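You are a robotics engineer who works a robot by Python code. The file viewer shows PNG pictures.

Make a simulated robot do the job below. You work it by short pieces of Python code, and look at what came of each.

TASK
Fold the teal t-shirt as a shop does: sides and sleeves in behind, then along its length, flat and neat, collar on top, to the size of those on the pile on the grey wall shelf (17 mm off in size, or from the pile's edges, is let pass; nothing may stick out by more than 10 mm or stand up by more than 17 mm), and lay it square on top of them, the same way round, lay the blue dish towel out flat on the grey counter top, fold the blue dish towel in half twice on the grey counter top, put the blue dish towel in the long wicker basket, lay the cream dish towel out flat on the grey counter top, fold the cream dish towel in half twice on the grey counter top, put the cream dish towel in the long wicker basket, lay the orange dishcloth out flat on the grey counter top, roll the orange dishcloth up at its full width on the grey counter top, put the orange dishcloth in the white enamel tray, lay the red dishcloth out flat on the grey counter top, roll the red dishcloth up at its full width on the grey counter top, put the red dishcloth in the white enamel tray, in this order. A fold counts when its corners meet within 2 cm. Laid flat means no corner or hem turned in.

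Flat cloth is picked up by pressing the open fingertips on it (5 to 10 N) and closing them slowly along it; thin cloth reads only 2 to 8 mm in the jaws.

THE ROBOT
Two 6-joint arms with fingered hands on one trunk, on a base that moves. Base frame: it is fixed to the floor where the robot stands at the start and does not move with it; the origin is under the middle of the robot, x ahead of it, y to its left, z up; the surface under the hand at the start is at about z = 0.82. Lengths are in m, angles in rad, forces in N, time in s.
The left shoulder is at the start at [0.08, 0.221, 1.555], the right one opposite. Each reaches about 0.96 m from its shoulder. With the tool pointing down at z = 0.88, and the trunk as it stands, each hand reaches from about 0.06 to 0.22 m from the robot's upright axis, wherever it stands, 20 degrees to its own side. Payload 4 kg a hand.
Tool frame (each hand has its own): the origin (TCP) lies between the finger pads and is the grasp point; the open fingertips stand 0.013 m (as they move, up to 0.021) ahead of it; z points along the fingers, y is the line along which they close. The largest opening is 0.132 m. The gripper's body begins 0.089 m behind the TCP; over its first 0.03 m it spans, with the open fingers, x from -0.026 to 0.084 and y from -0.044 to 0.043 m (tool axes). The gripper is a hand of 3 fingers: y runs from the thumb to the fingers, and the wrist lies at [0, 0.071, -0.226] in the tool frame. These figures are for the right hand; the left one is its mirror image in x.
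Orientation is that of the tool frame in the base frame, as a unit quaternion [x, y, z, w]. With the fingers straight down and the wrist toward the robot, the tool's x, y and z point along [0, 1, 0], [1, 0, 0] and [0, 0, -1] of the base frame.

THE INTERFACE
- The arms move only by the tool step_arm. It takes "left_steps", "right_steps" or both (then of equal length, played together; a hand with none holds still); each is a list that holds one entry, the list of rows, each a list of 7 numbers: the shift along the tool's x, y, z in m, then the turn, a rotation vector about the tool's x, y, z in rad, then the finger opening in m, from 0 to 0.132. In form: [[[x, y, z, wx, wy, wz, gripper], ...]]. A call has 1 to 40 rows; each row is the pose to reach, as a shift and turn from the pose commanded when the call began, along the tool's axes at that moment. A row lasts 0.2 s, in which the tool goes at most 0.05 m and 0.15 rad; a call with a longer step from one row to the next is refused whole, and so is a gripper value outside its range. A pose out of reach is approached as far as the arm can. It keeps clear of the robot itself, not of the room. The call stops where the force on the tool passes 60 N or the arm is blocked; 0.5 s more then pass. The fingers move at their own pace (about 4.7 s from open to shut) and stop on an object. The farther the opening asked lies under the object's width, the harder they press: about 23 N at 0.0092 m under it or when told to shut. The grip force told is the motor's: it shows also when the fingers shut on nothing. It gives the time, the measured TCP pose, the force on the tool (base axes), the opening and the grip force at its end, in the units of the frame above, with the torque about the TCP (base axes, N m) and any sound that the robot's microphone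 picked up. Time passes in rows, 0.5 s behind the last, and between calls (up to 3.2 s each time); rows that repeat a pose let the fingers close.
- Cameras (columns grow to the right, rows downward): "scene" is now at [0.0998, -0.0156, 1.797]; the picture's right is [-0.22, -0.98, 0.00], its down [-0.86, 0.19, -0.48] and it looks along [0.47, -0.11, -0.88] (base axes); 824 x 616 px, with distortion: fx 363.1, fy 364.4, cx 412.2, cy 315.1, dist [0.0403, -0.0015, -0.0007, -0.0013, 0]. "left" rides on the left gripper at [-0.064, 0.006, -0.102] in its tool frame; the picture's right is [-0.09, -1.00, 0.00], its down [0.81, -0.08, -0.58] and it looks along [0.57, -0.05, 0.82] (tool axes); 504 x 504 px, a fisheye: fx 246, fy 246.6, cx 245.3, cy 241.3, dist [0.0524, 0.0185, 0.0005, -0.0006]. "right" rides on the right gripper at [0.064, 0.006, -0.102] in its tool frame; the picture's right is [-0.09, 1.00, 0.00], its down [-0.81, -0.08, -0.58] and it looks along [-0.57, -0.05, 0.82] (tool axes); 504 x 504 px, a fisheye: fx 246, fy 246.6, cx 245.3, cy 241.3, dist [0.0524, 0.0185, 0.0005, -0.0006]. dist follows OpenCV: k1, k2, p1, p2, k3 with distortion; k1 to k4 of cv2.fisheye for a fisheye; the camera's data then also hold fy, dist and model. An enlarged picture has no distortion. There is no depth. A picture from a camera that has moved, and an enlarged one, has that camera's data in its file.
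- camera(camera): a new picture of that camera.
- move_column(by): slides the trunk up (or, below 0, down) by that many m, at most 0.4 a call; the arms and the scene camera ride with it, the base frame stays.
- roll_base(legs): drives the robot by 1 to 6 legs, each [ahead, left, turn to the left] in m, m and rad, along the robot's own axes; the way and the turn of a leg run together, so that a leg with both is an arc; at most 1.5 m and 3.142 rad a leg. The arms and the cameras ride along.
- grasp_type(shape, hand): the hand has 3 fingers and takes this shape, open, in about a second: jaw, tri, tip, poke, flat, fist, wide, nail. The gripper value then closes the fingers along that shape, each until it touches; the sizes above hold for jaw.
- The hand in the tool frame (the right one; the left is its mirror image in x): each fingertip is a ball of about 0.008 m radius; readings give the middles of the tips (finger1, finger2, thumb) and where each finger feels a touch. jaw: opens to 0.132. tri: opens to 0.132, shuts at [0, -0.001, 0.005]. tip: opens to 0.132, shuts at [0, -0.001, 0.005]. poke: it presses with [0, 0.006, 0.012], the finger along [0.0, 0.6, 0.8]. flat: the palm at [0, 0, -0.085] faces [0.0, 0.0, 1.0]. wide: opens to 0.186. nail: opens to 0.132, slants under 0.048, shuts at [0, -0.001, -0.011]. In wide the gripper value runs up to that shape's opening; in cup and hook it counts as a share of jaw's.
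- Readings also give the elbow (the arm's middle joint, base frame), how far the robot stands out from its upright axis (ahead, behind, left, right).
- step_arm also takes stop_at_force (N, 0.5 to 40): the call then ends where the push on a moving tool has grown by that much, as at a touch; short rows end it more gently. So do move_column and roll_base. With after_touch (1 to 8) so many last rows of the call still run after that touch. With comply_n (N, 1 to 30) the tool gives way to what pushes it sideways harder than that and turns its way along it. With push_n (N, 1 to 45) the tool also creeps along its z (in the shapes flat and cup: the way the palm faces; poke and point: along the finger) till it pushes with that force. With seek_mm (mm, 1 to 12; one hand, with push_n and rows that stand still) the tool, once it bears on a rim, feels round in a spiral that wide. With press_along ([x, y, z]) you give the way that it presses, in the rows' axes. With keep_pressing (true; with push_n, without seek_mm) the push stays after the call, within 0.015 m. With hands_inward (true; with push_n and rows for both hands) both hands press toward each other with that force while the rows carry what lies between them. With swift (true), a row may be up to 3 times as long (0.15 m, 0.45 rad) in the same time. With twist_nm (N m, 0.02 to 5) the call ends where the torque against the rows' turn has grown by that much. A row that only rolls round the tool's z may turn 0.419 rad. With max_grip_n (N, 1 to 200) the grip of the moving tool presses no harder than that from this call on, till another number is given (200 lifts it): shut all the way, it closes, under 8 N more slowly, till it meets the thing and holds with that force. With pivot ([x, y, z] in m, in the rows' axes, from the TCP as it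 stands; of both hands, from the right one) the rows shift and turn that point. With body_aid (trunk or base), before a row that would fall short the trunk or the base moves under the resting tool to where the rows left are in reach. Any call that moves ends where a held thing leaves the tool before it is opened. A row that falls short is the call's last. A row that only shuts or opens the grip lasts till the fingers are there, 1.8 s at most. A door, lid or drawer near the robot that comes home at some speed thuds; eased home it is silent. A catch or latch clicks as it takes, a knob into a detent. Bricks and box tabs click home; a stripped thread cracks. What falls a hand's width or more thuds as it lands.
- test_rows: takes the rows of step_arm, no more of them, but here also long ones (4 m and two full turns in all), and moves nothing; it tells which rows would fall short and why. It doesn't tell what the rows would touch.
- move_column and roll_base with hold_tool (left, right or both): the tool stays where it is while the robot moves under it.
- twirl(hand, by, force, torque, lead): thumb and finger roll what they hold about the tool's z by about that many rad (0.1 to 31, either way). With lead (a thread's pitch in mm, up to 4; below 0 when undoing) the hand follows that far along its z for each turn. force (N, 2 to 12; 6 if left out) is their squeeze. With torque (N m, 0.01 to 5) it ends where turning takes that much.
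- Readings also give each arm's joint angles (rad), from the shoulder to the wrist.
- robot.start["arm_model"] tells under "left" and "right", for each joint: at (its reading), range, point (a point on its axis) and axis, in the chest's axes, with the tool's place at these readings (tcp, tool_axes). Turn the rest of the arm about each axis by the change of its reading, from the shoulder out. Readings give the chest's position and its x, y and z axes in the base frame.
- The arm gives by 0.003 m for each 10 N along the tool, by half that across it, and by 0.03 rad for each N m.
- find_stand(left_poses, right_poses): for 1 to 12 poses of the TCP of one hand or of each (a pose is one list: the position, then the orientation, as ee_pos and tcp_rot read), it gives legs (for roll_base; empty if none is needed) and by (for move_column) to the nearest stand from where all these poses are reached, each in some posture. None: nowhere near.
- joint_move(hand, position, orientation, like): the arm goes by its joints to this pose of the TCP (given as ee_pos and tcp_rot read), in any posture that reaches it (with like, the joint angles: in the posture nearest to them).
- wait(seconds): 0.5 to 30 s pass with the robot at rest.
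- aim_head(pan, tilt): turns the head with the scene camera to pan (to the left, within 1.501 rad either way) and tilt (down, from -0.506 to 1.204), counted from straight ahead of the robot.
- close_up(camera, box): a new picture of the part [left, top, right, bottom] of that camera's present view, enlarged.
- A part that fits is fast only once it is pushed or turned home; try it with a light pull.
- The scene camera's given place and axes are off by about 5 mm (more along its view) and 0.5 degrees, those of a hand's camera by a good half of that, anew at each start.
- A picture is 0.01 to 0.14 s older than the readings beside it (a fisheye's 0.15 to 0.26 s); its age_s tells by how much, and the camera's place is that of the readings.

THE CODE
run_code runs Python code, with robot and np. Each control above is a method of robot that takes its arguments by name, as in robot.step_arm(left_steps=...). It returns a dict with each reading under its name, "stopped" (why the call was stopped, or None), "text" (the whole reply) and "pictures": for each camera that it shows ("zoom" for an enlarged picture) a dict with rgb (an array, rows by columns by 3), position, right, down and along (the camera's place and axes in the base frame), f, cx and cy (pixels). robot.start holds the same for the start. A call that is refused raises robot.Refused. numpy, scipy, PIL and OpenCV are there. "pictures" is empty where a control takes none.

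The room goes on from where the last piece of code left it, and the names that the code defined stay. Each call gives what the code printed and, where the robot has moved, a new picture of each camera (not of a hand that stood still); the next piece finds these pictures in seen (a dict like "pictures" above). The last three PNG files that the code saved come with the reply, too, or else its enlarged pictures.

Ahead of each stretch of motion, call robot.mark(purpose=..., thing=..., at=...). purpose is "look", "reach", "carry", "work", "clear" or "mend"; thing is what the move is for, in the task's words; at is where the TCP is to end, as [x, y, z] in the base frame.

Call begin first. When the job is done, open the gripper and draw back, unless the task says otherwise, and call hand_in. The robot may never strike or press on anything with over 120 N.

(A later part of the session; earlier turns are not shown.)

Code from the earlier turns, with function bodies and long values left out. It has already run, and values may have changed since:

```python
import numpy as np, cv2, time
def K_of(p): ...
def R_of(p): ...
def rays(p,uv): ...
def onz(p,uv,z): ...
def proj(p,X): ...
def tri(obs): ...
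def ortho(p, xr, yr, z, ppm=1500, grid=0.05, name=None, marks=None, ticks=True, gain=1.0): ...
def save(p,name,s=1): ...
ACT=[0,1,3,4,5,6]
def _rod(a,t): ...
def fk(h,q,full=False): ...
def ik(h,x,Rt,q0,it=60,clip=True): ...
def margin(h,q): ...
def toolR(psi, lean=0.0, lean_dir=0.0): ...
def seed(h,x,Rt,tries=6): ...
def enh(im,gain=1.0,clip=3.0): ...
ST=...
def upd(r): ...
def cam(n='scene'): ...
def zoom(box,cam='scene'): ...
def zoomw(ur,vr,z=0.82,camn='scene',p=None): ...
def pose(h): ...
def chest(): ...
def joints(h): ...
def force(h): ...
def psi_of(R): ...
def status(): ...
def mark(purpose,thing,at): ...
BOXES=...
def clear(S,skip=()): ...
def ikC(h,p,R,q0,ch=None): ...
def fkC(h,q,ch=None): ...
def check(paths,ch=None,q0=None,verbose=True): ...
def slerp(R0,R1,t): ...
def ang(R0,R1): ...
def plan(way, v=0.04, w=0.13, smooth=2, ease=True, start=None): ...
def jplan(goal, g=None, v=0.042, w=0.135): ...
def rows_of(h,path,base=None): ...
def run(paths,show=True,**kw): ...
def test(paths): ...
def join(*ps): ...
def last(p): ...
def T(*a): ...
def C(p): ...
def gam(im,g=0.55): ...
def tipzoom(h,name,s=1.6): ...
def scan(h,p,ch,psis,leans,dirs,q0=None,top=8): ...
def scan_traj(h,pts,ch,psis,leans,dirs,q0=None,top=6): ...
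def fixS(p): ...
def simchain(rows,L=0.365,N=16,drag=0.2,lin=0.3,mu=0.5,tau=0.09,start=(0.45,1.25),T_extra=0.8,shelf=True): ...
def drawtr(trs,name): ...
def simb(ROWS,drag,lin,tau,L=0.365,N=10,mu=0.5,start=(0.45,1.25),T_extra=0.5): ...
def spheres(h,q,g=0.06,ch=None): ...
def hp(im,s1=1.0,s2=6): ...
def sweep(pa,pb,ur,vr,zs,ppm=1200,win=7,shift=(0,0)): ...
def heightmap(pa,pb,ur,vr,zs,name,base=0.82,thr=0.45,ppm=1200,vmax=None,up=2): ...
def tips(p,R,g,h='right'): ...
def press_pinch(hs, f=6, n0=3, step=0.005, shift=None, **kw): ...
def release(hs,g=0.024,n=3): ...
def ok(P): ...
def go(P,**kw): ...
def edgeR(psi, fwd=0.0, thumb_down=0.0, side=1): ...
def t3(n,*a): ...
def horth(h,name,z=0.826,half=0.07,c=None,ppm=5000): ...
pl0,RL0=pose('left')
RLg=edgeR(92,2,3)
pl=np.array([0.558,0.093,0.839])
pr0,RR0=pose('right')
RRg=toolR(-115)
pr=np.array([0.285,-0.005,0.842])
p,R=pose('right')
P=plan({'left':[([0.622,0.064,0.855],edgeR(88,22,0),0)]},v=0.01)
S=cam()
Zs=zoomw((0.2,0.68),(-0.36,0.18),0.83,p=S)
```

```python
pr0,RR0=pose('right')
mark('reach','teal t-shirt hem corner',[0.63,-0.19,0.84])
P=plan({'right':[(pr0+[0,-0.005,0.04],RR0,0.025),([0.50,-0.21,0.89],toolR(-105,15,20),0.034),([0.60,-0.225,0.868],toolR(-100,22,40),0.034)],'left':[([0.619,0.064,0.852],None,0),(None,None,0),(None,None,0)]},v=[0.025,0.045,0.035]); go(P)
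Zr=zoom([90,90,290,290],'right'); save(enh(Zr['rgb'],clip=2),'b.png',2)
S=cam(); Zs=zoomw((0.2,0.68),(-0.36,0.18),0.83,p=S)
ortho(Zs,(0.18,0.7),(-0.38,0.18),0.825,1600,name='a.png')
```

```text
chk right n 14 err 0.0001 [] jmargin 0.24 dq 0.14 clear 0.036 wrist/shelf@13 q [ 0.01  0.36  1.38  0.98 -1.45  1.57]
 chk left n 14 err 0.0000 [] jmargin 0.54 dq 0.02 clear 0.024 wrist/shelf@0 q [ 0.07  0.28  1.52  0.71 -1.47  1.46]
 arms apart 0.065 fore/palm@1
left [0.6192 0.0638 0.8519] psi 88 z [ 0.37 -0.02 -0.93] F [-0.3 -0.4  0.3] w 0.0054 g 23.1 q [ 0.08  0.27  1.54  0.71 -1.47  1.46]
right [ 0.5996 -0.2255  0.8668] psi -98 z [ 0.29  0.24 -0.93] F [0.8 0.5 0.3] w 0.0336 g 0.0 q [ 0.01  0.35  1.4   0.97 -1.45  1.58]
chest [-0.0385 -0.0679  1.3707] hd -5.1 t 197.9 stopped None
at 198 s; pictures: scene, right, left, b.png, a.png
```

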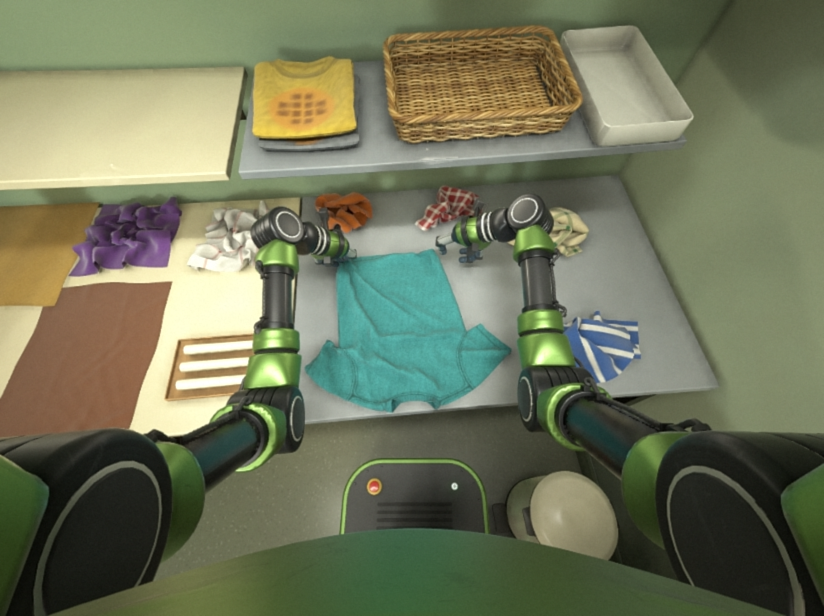

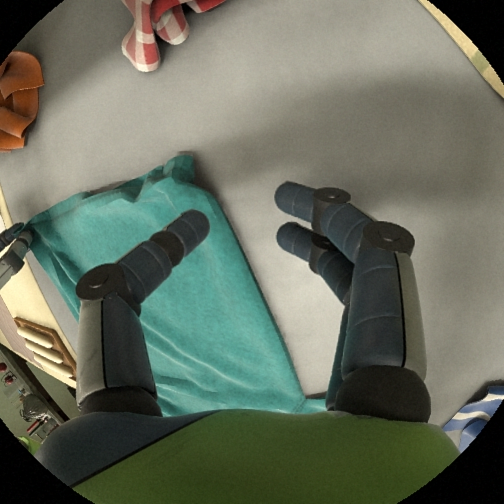

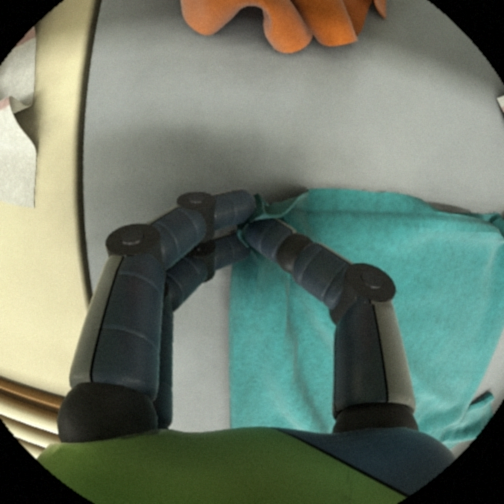

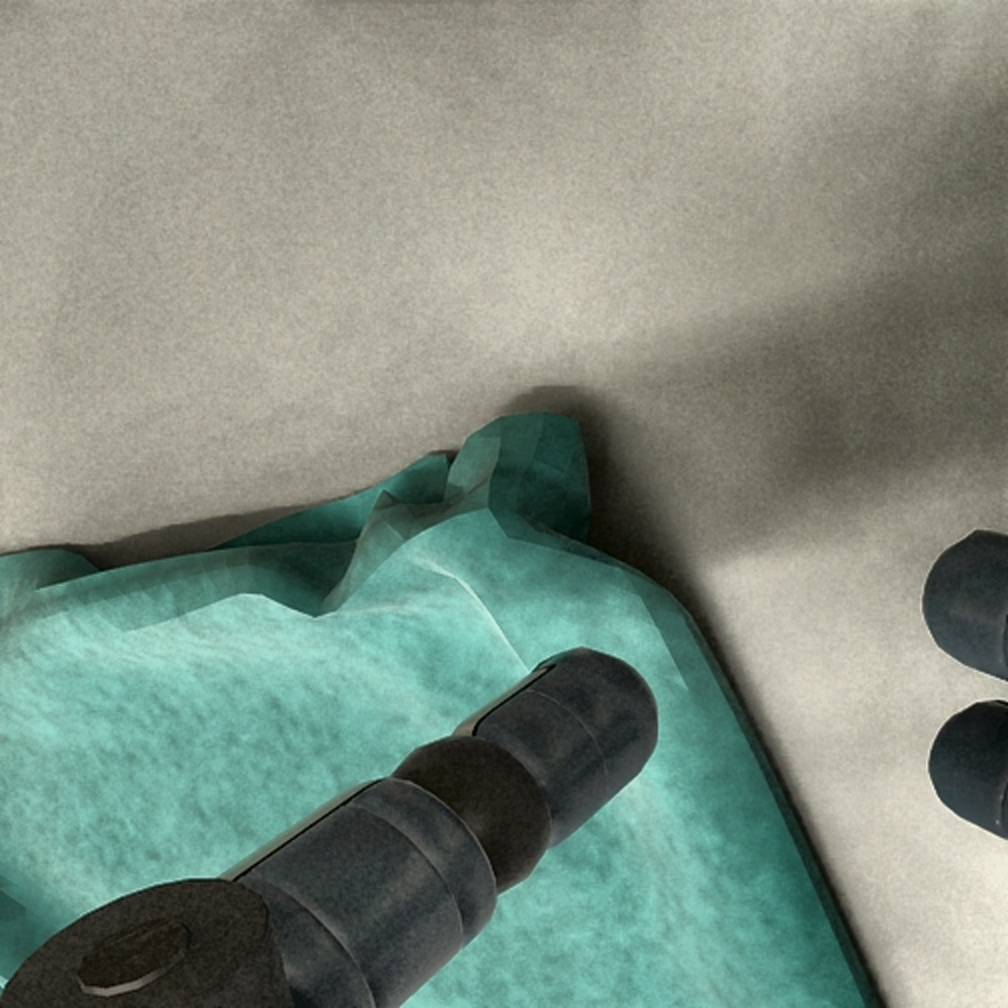

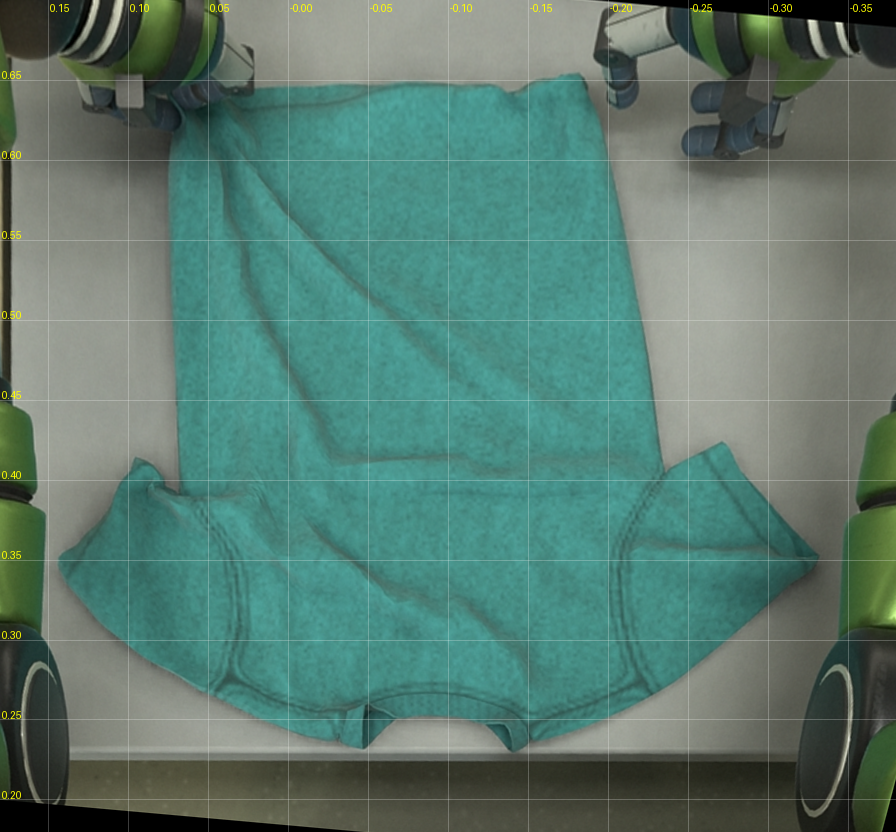

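```python
RRg=edgeR(-82,4,3); pr=np.array([0.606,-0.186,0.840])
P=plan({'right':[(pr+[0,-0.003,0.014],edgeR(-84,10,0),0.034),(pr,RRg,0.034)]},v=0.015); go(P,show=False)
press_pinch(['right'],f=6); tipzoom('right','b.png')
if ST['right_gripper_width']>0.0045:
    mark('work','teal t-shirt hem',[0.622,-0.228,0.865])
    P=plan({'right':[([0.612,-0.20,0.868],toolR(-90,25,20),0),([0.622,-0.222,0.872],toolR(-92,27,25),0)],'left':[([0.62,0.06,0.868],toolR(88,25,-15),0),([0.62,0.053,0.872],toolR(90,27,-20),0)]},v=0.012); go(P)
    S=cam(); Zs=zoomw((0.2,0.70),(-0.36,0.18),0.83,p=S)
    ortho(Zs,(0.18,0.72),(-0.38,0.18),0.825,1600,name='a.png')
```

```text
chk right n 6 err 0.0000 [] jmargin 0.39 dq 0.09 clear 0.009 wrist/shelf@3 q [-0.17  0.59  1.06  0.65 -1.61  1.53]
 arms apart 0.115 tknuckle/tknuckle@5
left [0.6192 0.0642 0.8519] psi 88 z [ 0.37 -0.02 -0.93] F [-0.4 -0.8  0.4] w 0.0054 g 22.9 q [ 0.08  0.27  1.54  0.71 -1.47  1.46]
right [ 0.6076 -0.1858  0.8326] psi -82 z [ 0.08 -0.04 -1.  ] F [-0.3  1.   4.9] w 0.0075 g 22.8 q [-0.17  0.58  1.05  0.65 -1.6   1.52]
chest [-0.0388 -0.0674  1.3707] hd -5.1 t 203.2 stopped None
right tips [[0.0123, 0.0074, 0.0044], [-0.012, 0.0077, 0.003], [0.0001, -0.0064, 0.0007]]
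 chk right n 8 err 0.0000 [] jmargin 0.42 dq 0.11 clear 0.017 wrist/shelf@2 q [-0.01  0.37  1.38  0.94 -1.43  1.38]
 chk left n 8 err 0.0001 [] jmargin 0.54 dq 0.03 clear 0.026 wrist/shelf@3 q [ 0.11  0.25  1.57  0.87 -1.43  1.43]
 arms apart 0.124 tknuckle/tknuckle@0
left [0.6198 0.0526 0.8717] psi 88 z [ 0.43 -0.16 -0.89] F [-0.2 -1.5  0.3] w 0.0054 g 23.2 q [ 0.12  0.24  1.58  0.88 -1.43  1.43]
right [ 0.6206 -0.2224  0.8689] psi -89 z [ 0.41  0.19 -0.89] F [-0.4  2.  -0.7] w 0.0064 g 23.1 q [-0.01  0.36  1.4   0.93 -1.43  1.38]
chest [-0.0384 -0.0678  1.3707] hd -5.1 t 205.6 stopped None
at 206 s; pictures: scene, right, left, b.png, a.png
```

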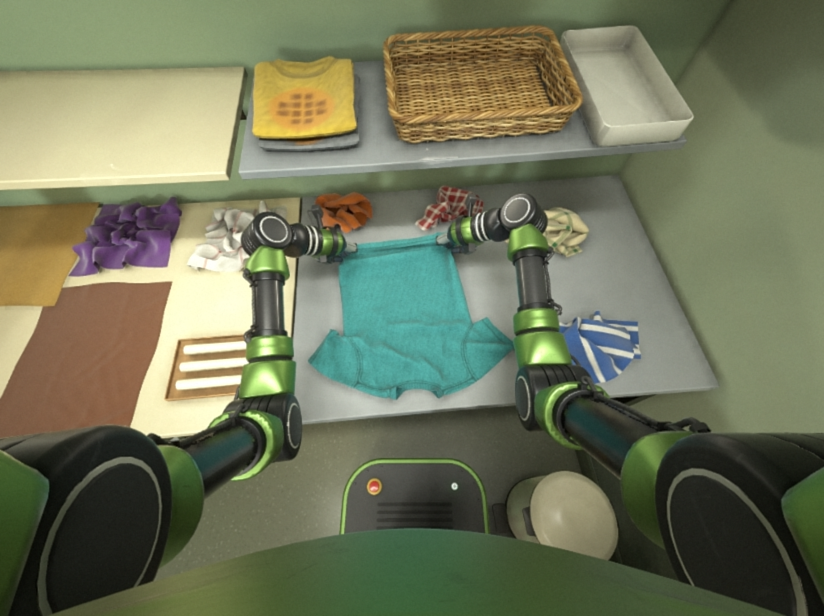

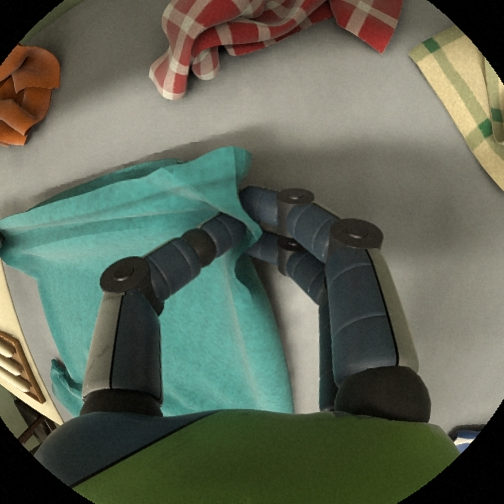

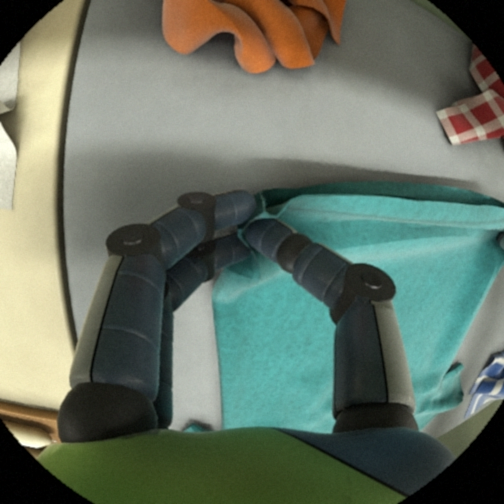

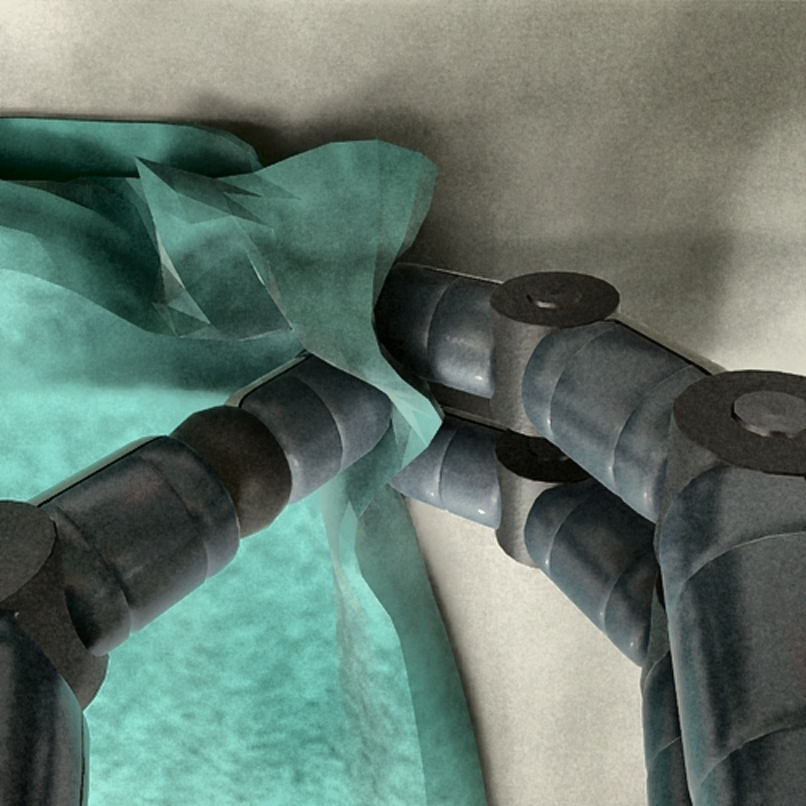

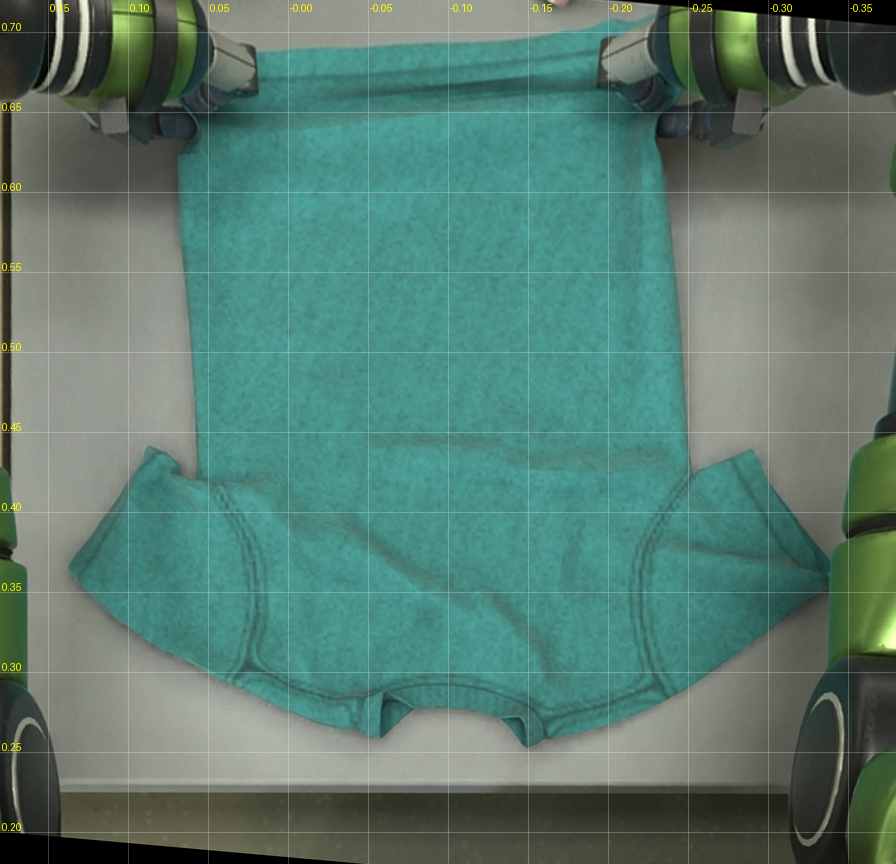

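```python
for RLt in (toolR(80,30,-60),toolR(75,38,-70),toolR(85,45,-75)):
  for RRt in (toolR(-90),toolR(-110),toolR(-125)):
    ql,e1=ikC('left',[0.62,0.053,0.862],RLt,joints('left')); qr,e2=ikC('right',[0.368,0.122,0.835],RRt,np.array([-0.8,0.1,0,1.7,0.5,-1.2,2.3]))
    Sl=spheres('left',ql,0.0); Sr=spheres('right',qr,0.03)
    d=min((np.linalg.norm(a-b)-ra-rb,na+'/'+nb) for a,ra,na in Sl for b,rb,nb in Sr)
    print(round(e1,4),round(e2,4),ql[ACT].round(2),qr[ACT].round(2),'%.3f %s'%d,'%.3f %s'%clear(Sl))
```

```text
0.0 0.0 [ 0.22  0.41  1.24  1.15 -1.67  1.25] [-0.87  0.31  1.48  0.5  -1.29  2.33] 0.018 fore/palm 0.030 fknuckle/counter
0.0 0.0 [ 0.22  0.41  1.24  1.15 -1.67  1.25] [-0.91  0.27  1.53  0.28 -1.16  2.71] 0.013 fore/hand 0.030 fknuckle/counter
0.0 0.0089 [ 0.22  0.41  1.24  1.15 -1.67  1.25] [-0.95  0.26  1.55  0.07 -1.11  3.  ] 0.006 fore/hand 0.030 fknuckle/counter
0.0 0.0 [ 0.26  0.48  1.06  1.27 -1.77  1.1 ] [-0.87  0.31  1.48  0.5  -1.29  2.33] 0.024 fore/palm 0.022 fknuckle/counter
0.0 0.0 [ 0.26  0.48  1.06  1.27 -1.77  1.1 ] [-0.91  0.27  1.53  0.28 -1.16  2.71] 0.024 fore/palm 0.022 fknuckle/counter
0.0 0.0089 [ 0.26  0.48  1.06  1.27 -1.77  1.1 ] [-0.95  0.26  1.55  0.07 -1.11  3.  ] 0.015 upper/wrist 0.022 fknuckle/counter
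0.0 0.0 [ 0.3   0.49  0.94  1.43 -1.72  1.17] [-0.87  0.31  1.48  0.5  -1.29  2.33] 0.027 fore/palm 0.012 fknuckle/counter
0.0 0.0 [ 0.3   0.49  0.94  1.43 -1.72  1.17] [-0.91  0.27  1.53  0.28 -1.16  2.71] 0.027 fore/palm 0.012 fknuckle/counter
0.0 0.0089 [ 0.3   0.49  0.94  1.43 -1.72  1.17] [-0.95  0.26  1.55  0.07 -1.11  3.  ] 0.020 upper/wrist 0.012 fknuckle/counter
at 206 s; pictures: none, as the robot has not moved
```

```python
mark('work','teal t-shirt hem',[0.622,-0.232,0.84])
P=plan({'right':[([0.622,-0.232,0.842],toolR(-92,25,25),0)],'left':[([0.622,0.04,0.842],toolR(90,25,-20),0)]},v=0.012); go(P,show=False)
pl,RL=pose('left'); pr,RR=pose('right')
P=release(['left','right'],g=0.022)
mark('reach','teal t-shirt left sleeve',[0.37,0.12,0.84])
P=join(P,plan({'left':[(pl+[-0.008,0.012,0.028],RL,0.026),([0.57,0.13,0.885],toolR(90,25,-30),0.032),([0.55,0.18,0.90],toolR(90,25,-30),0.032)],
   'right':[(pr+[-0.008,-0.012,0.028],RR,0.026),([0.52,-0.27,0.90],toolR(-92,22,25),0.032),([0.45,-0.30,0.92],toolR(-92,15,25),0.032)]},v=[0.015,0.04,0.04],start=last(P)))
go(P)
S=cam(); Zs=zoomw((0.2,0.70),(-0.36,0.18),0.83,p=S)
ortho(Zs,(0.2,0.72),(-0.38,0.18),0.825,1800,name='a.png')
```

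```text
chk right n 5 err 0.0001 [] jmargin 0.58 dq 0.03 clear 0.021 fknuckle/counter@4 q [ 0.    0.39  1.28  0.93 -1.41  1.33]
 chk left n 5 err 0.0001 [] jmargin 0.58 dq 0.03 clear 0.023 fknuckle/counter@4 q [ 0.08  0.26  1.47  0.86 -1.38  1.41]
 arms apart 0.155 tknuckle/tknuckle@4
 chk left n 12 err 0.0001 [] jmargin 0.21 dq 0.08 clear 0.023 fknuckle/counter@2 q [ 0.44  0.18  1.74  1.02 -1.79  1.39]
 chk right n 12 err 0.0001 [] jmargin 0.12 dq 0.14 clear 0.020 fknuckle/counter@2 q [ 0.17  0.09  1.97  0.91 -1.89  1.64]
 arms apart 0.144 tknuckle/tknuckle@2
left [0.55   0.1801 0.8989] psi 88 z [ 0.37 -0.21 -0.91] F [ 0.1 -1.2  0.2] w 0.0314 g 0.1 q [ 0.44  0.18  1.74  1.02 -1.79  1.39]
right [ 0.4504 -0.2998  0.9207] psi -92 z [ 0.23  0.11 -0.97] F [1.1 0.6 0.1] w 0.0323 g 0.1 q [ 0.17  0.09  1.98  0.9  -1.9   1.65]
chest [-0.0392 -0.0676  1.3707] hd -5.1 t 212.1 stopped None
at 212 s; pictures: scene, right, left, a.png
```

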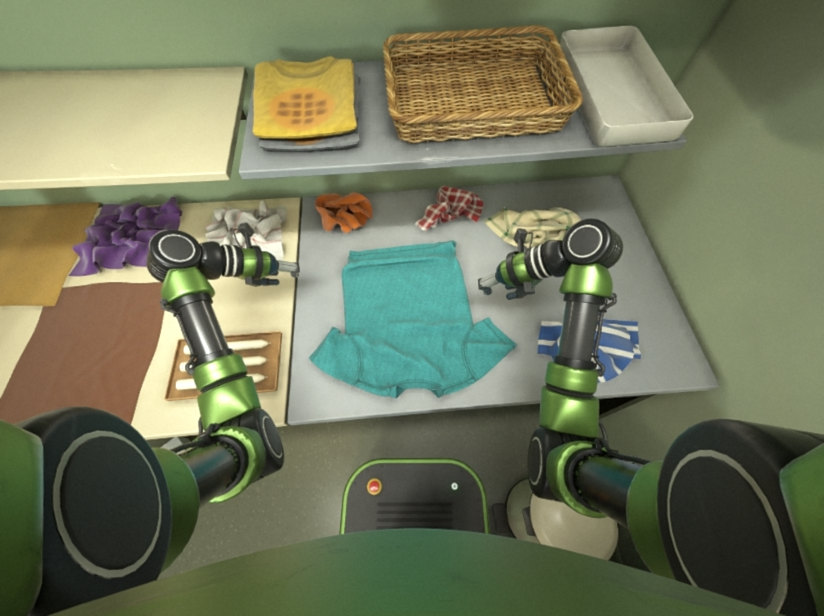

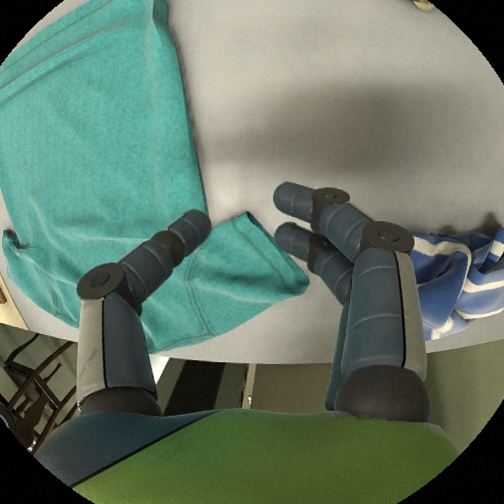

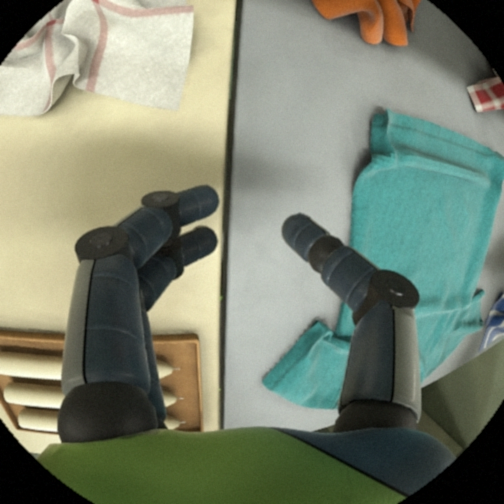

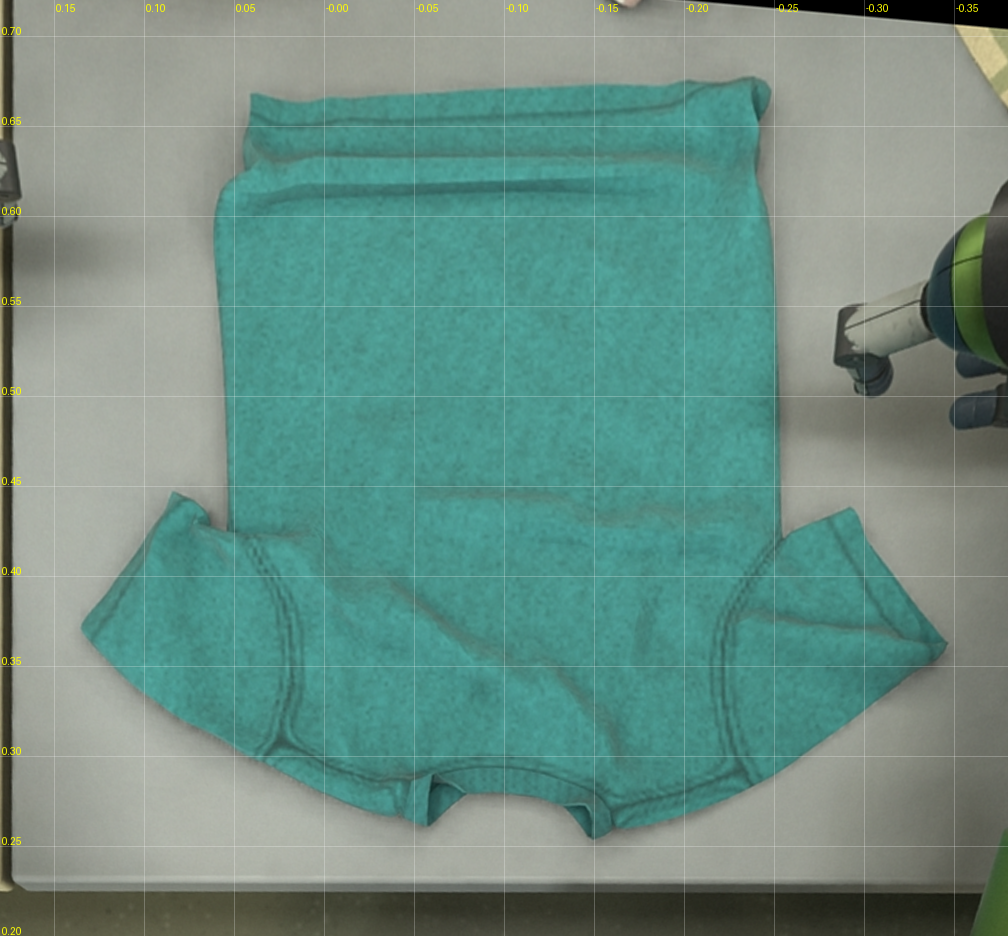

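```python
BOXES['candles']=([0.28,0.197,0.8],[0.44,0.48,0.85])
RRg=edgeR(-90,0,5); pr=np.array([0.372,0.117,0.839])
mark('reach','teal t-shirt left sleeve',pr)
P=plan({'right':[([0.385,0.04,0.89],toolR(-90),0.028),(pr+[0,-0.003,0.025],RRg,0.028),(pr,RRg,0.028)]},v=[0.045,0.04,0.015]); go(P,show=False)
press_pinch(['right'],f=6); tipzoom('right','b.png')
```

```text
chk right n 14 err 0.0000 [] jmargin 0.13 dq 0.12 clear 0.010 tknuckle/candles@13 q [-0.88  0.35  1.45  0.43 -1.35  2.36]
 arms apart 0.050 palm/cam@11
left [0.5498 0.1809 0.8989] psi 88 z [ 0.37 -0.21 -0.91] F [-0.4 -1.1 -0.1] w 0.0314 g 0.0 q [ 0.44  0.18  1.74  1.02 -1.79  1.39]
right [0.3717 0.1171 0.8326] psi -90 z [ 0.   -0.09 -1.  ] F [-0.5 -1.3  6. ] w 0.0078 g 23.1 q [-0.89  0.34  1.44  0.42 -1.34  2.36]
chest [-0.0398 -0.0666  1.3706] hd -5.1 t 218.8 stopped None
right tips [[0.0124, 0.0063, 0.0032], [-0.0125, 0.007, 0.0035], [0.0008, -0.0054, 0.0002]]
at 219 s; pictures: scene, right, b.png
```

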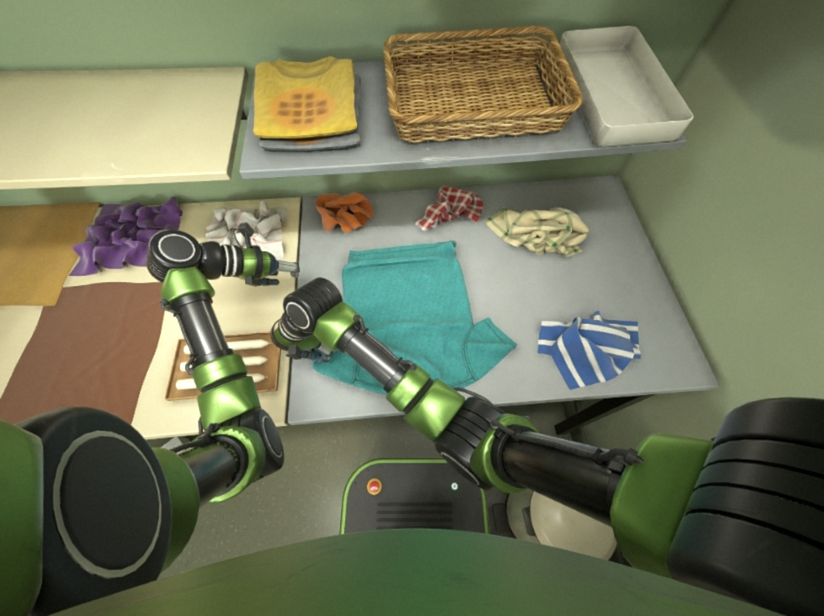

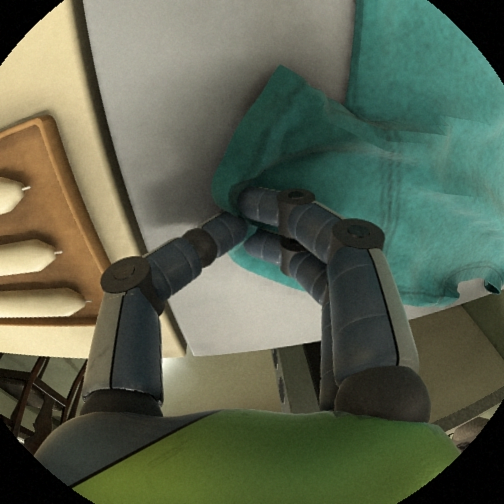

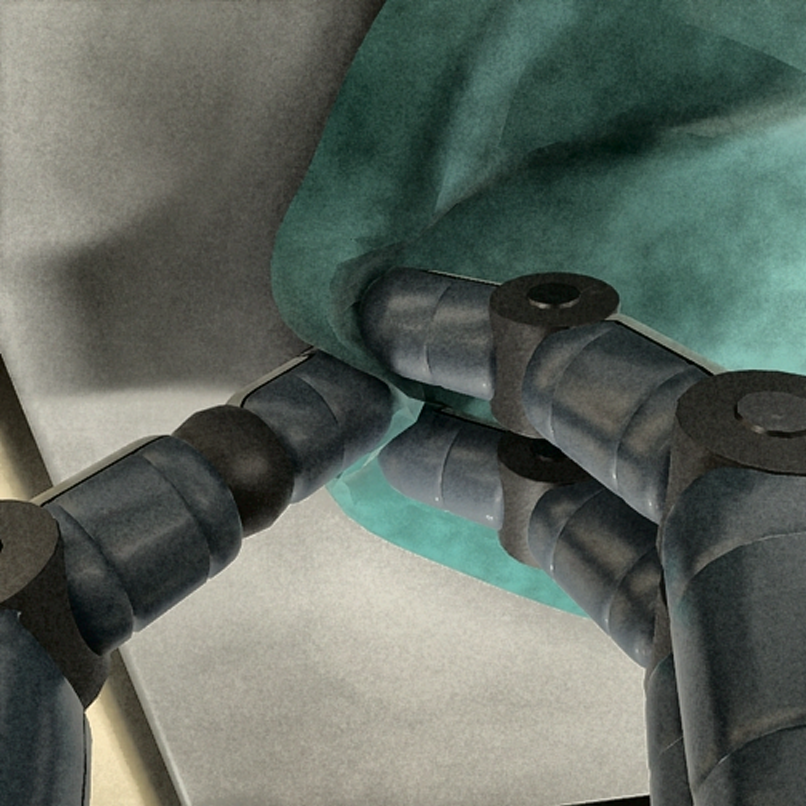

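```python
mark('work','teal t-shirt left side',[0.372,0.035,0.90])
P=plan({'right':[([0.372,0.10,0.868],toolR(-90),0),([0.372,0.035,0.90],toolR(-92,15,88),0)],'left':[([0.57,0.165,0.885],toolR(90,25,-25),0.03),([0.635,0.06,0.856],toolR(90,16,-15),0.03)]},v=0.025); go(P)
horth('left','a.png',0.826,c=(0.63,0.03))
S=cam(); Zs=zoomw((0.2,0.70),(-0.36,0.18),0.83,p=S)
ortho(Zs,(0.2,0.72),(-0.38,0.18),0.825,1500,name='b.png')
```

```text
chk right n 9 err 0.0001 [] jmargin 0.61 dq 0.08 clear 0.019 tknuckle/candles@0 q [-0.61  0.1   1.87  0.79 -1.39  2.22]
 chk left n 9 err 0.0001 [] jmargin 0.23 dq 0.07 clear 0.013 wrist/shelf2@6 q [ 0.09  0.39  1.38  0.77 -1.51  1.53]
 arms apart 0.047 fore/palm@4
left [0.6348 0.0595 0.8567] psi 89 z [ 0.27 -0.08 -0.96] F [-0.7 -1.2  0.1] w 0.0298 g 0.0 q [ 0.09  0.38  1.4   0.78 -1.52  1.52]
right [0.372  0.0343 0.8973] psi -92 z [ 0.    0.26 -0.96] F [1.3 0.6 0.8] w 0.0072 g 23.4 q [-0.61  0.09  1.87  0.79 -1.39  2.22]
chest [-0.0389 -0.067   1.3707] hd -5.1 t 221.2 stopped None
at 221 s; pictures: scene, right, left, a.png, b.png
```

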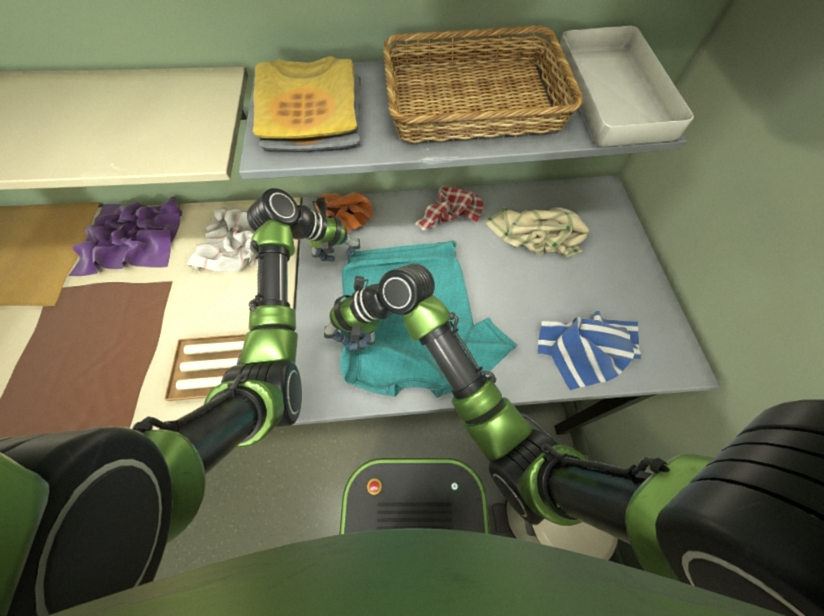

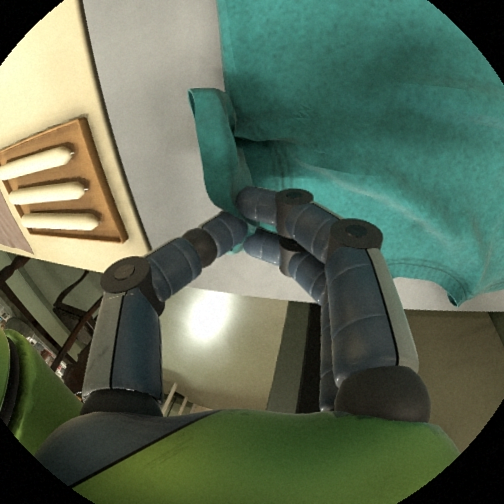

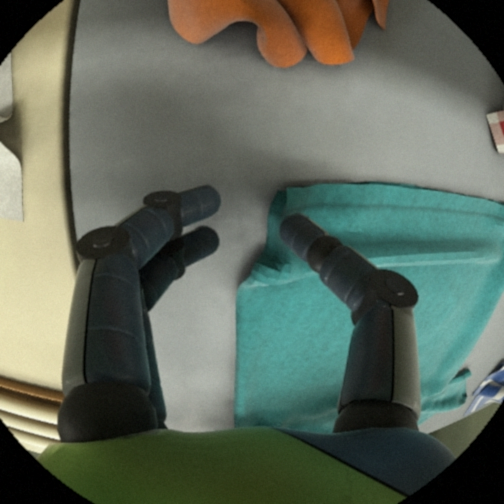

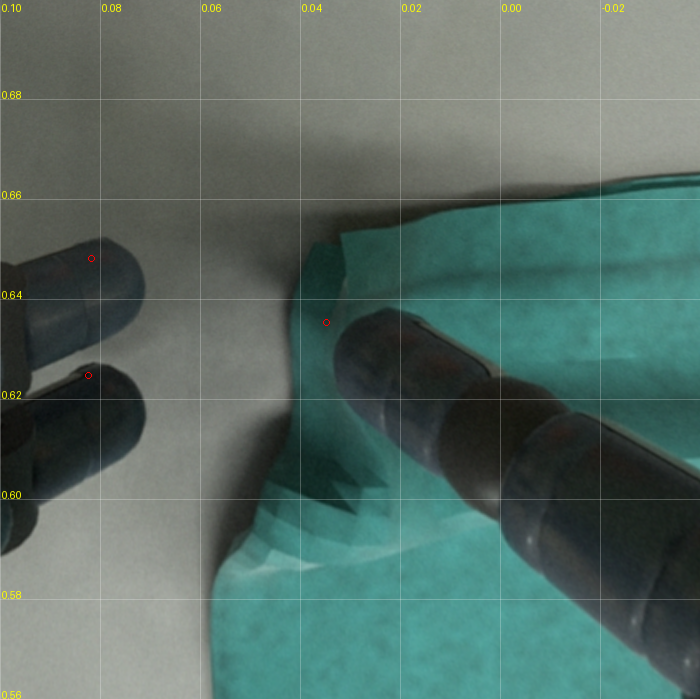

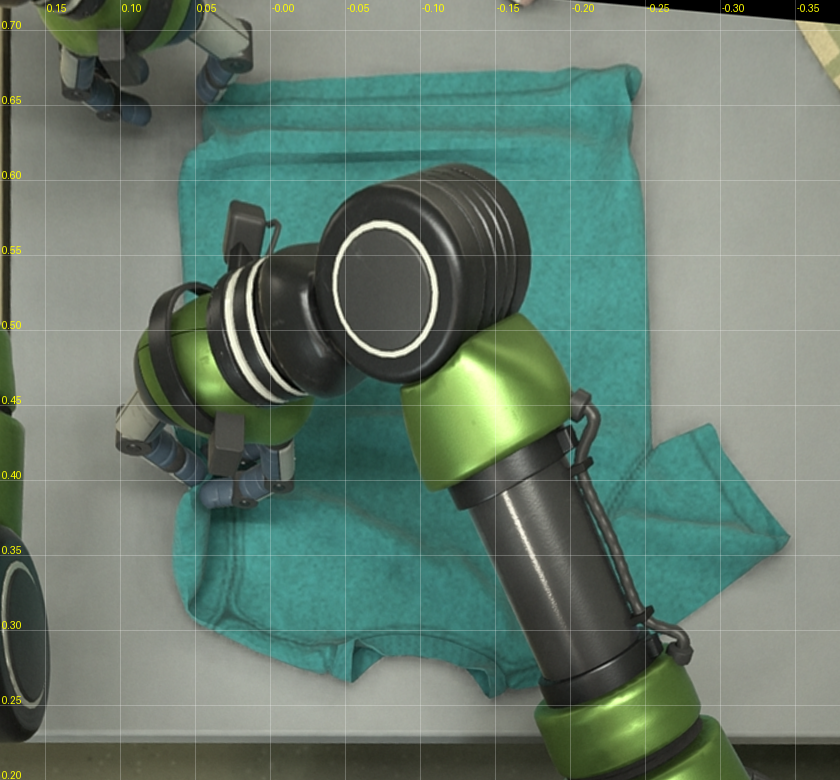

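```python
RLg=edgeR(90,4,1); pl=np.array([0.635,0.035,0.840])
mark('reach','teal t-shirt hem corner',pl)
P=plan({'left':[(pl+[0,0.003,0.012],edgeR(90,10,0),0.03),(pl,RLg,0.03)]},v=0.013); go(P,show=False)
press_pinch(['left'],f=6); tipzoom('left','b.png')
```

```text
chk left n 5 err 0.0000 [] jmargin 0.45 dq 0.07 clear 0.011 wrist/shelf@1 q [ 0.01  0.52  1.16  0.67 -1.56  1.66]
 arms apart 0.033 fore/palm@4
left [0.6362 0.0351 0.8328] psi 90 z [ 0.07  0.02 -1.  ] F [0.8 0.3 5.3] w 0.008 g 23.1 q [ 0.01  0.52  1.16  0.66 -1.54  1.66]
right [0.372  0.0341 0.8973] psi -92 z [ 0.    0.26 -0.97] F [1.1 1.  0.9] w 0.0072 g 23.0 q [-0.61  0.09  1.87  0.79 -1.39  2.22]
chest [-0.039  -0.0673  1.3707] hd -5.1 t 226.7 stopped None
left tips [[-0.0116, 0.0065, 0.0026], [0.0122, 0.0073, 0.0022], [0.0, -0.0067, 0.0012]]
at 227 s; pictures: scene, left, b.png
```

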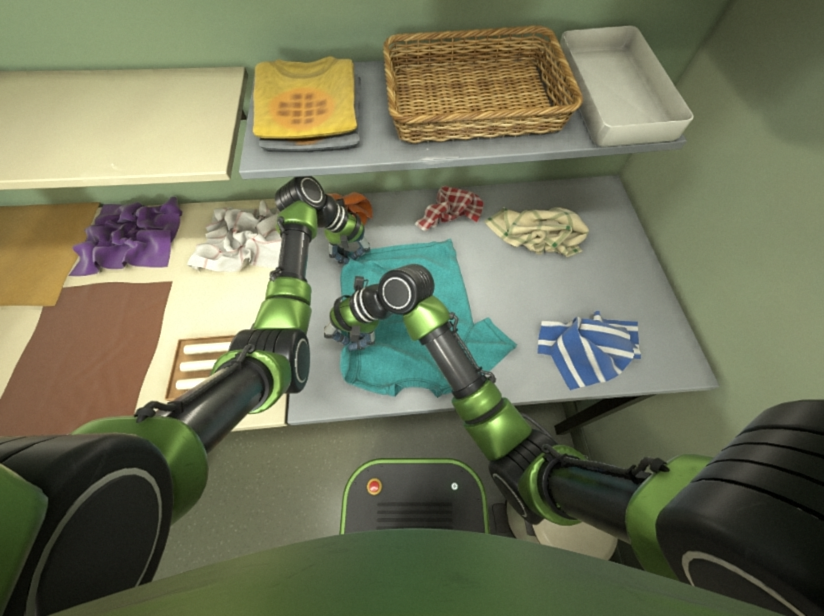

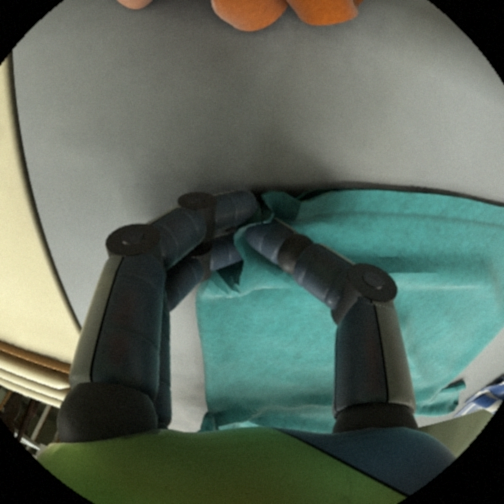

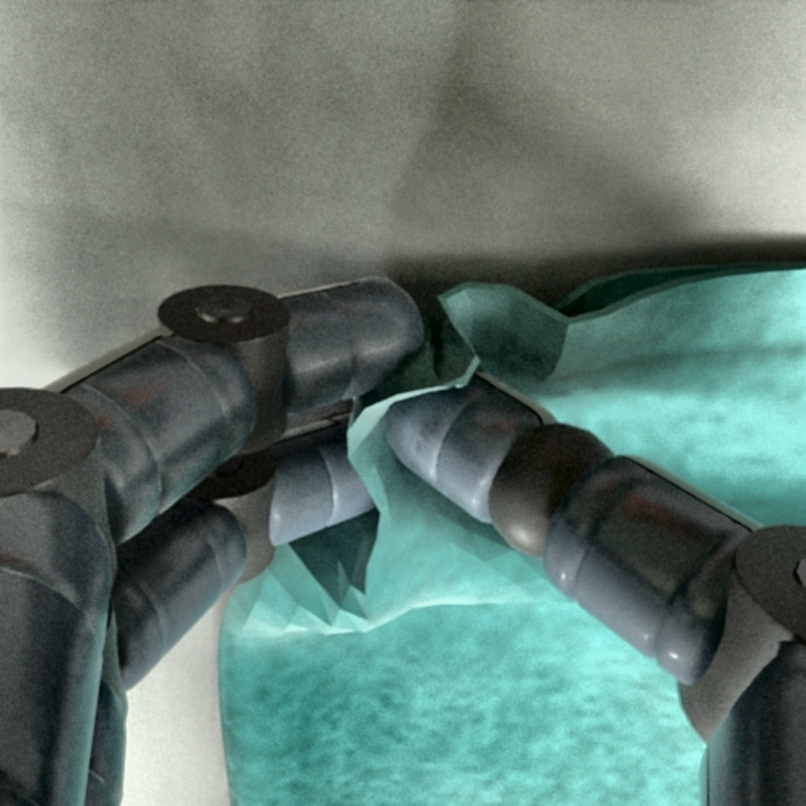

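```python
mark('work','teal t-shirt left side',[0.366,-0.125,0.858])
P=plan({'left':[([0.640,0.028,0.858],toolR(90,20,0),0),([0.644,-0.012,0.872],toolR(90,24,10),0),([0.646,-0.052,0.853],toolR(90,22,30),0)],
        'right':[([0.37,0.0,0.915],toolR(-92,18,80),0),([0.367,-0.06,0.91],toolR(-92,22,75),0),([0.365,-0.125,0.862],toolR(-92,25,75),0)]},v=0.018); go(P)
S=cam(); Zs=zoomw((0.2,0.70),(-0.36,0.18),0.83,p=S)
ortho(Zs,(0.2,0.72),(-0.38,0.18),0.83,1800,name='b.png')
```

```text
chk left n 12 err 0.0000 [] jmargin 0.48 dq 0.11 clear 0.002 wrist/shelf@6 q [-0.23  0.45  1.3   0.4  -1.32  1.76]
 chk right n 12 err 0.0001 [] jmargin 0.46 dq 0.06 clear 0.033 fknuckle/counter@11 q [-0.13 -0.15  1.96  1.11 -1.55  1.74]
 arms apart 0.036 fore/palm@0
Traceback (most recent call last):
  File "code78", line 4, in <module>
    'right':[([0.37,0.0,0.915],toolR(-92,18,80),0),([0.367,-0.06,0.91],toolR(-92,22,75),0),([0.365,-0.125,0.862],toolR(-92,25,75),0)]},v=0.018); go(P)
                                                                                                                                                 ~~^^^
  File "code61", line 16, in go
    return _go(P,**kw)
  File "code20", line 6, in go
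    raise RuntimeError('not run: '+str(bad))
RuntimeError: not run: ['left']
at 227 s; pictures: scene
```

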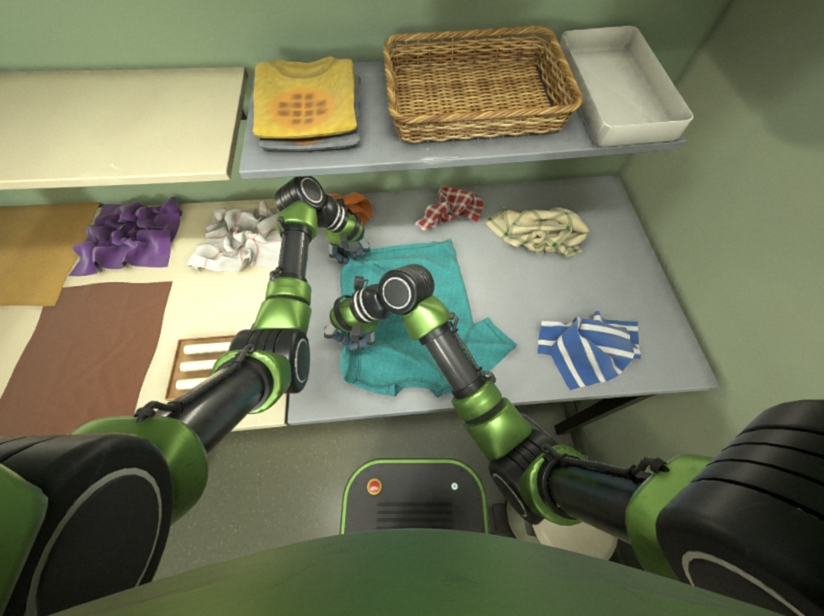

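```python
P=plan({'left':[([0.640,0.028,0.855],toolR(90,24,-5),0),([0.644,-0.012,0.869],toolR(90,31,0),0),([0.646,-0.052,0.853],toolR(90,29,15),0)],
        'right':[([0.37,0.0,0.915],toolR(-92,18,80),0),([0.367,-0.06,0.91],toolR(-92,22,75),0),([0.365,-0.125,0.862],toolR(-92,25,75),0)]},v=0.018); go(P,minclear=0.012)
S=cam(); Zs=zoomw((0.2,0.70),(-0.36,0.18),0.83,p=S)
ortho(Zs,(0.2,0.72),(-0.38,0.18),0.83,1800,name='b.png')
```

```text
chk left n 13 err 0.0000 [] jmargin 0.48 dq 0.11 clear 0.020 wrist/shelf@1 q [-0.22  0.35  1.42  0.44 -1.19  1.66]
 chk right n 13 err 0.0001 [] jmargin 0.46 dq 0.06 clear 0.033 fknuckle/counter@12 q [-0.13 -0.15  1.96  1.11 -1.55  1.74]
 arms apart 0.036 fore/palm@0
left [ 0.6453 -0.0529  0.8503] psi 92 z [ 0.47  0.12 -0.88] F [-0.3 -0.3  0.8] w 0.0075 g 23.3 q [-0.22  0.34  1.42  0.44 -1.19  1.66]
right [ 0.3644 -0.1251  0.8621] psi -91 z [ 0.11  0.41 -0.91] F [1.9 0.4 2.1] w 0.0072 g 23.2 q [-0.13 -0.16  1.97  1.11 -1.55  1.74]
chest [-0.0394 -0.0681  1.3707] hd -5.1 t 230.0 stopped None
at 231 s; pictures: scene, right, left, b.png
```

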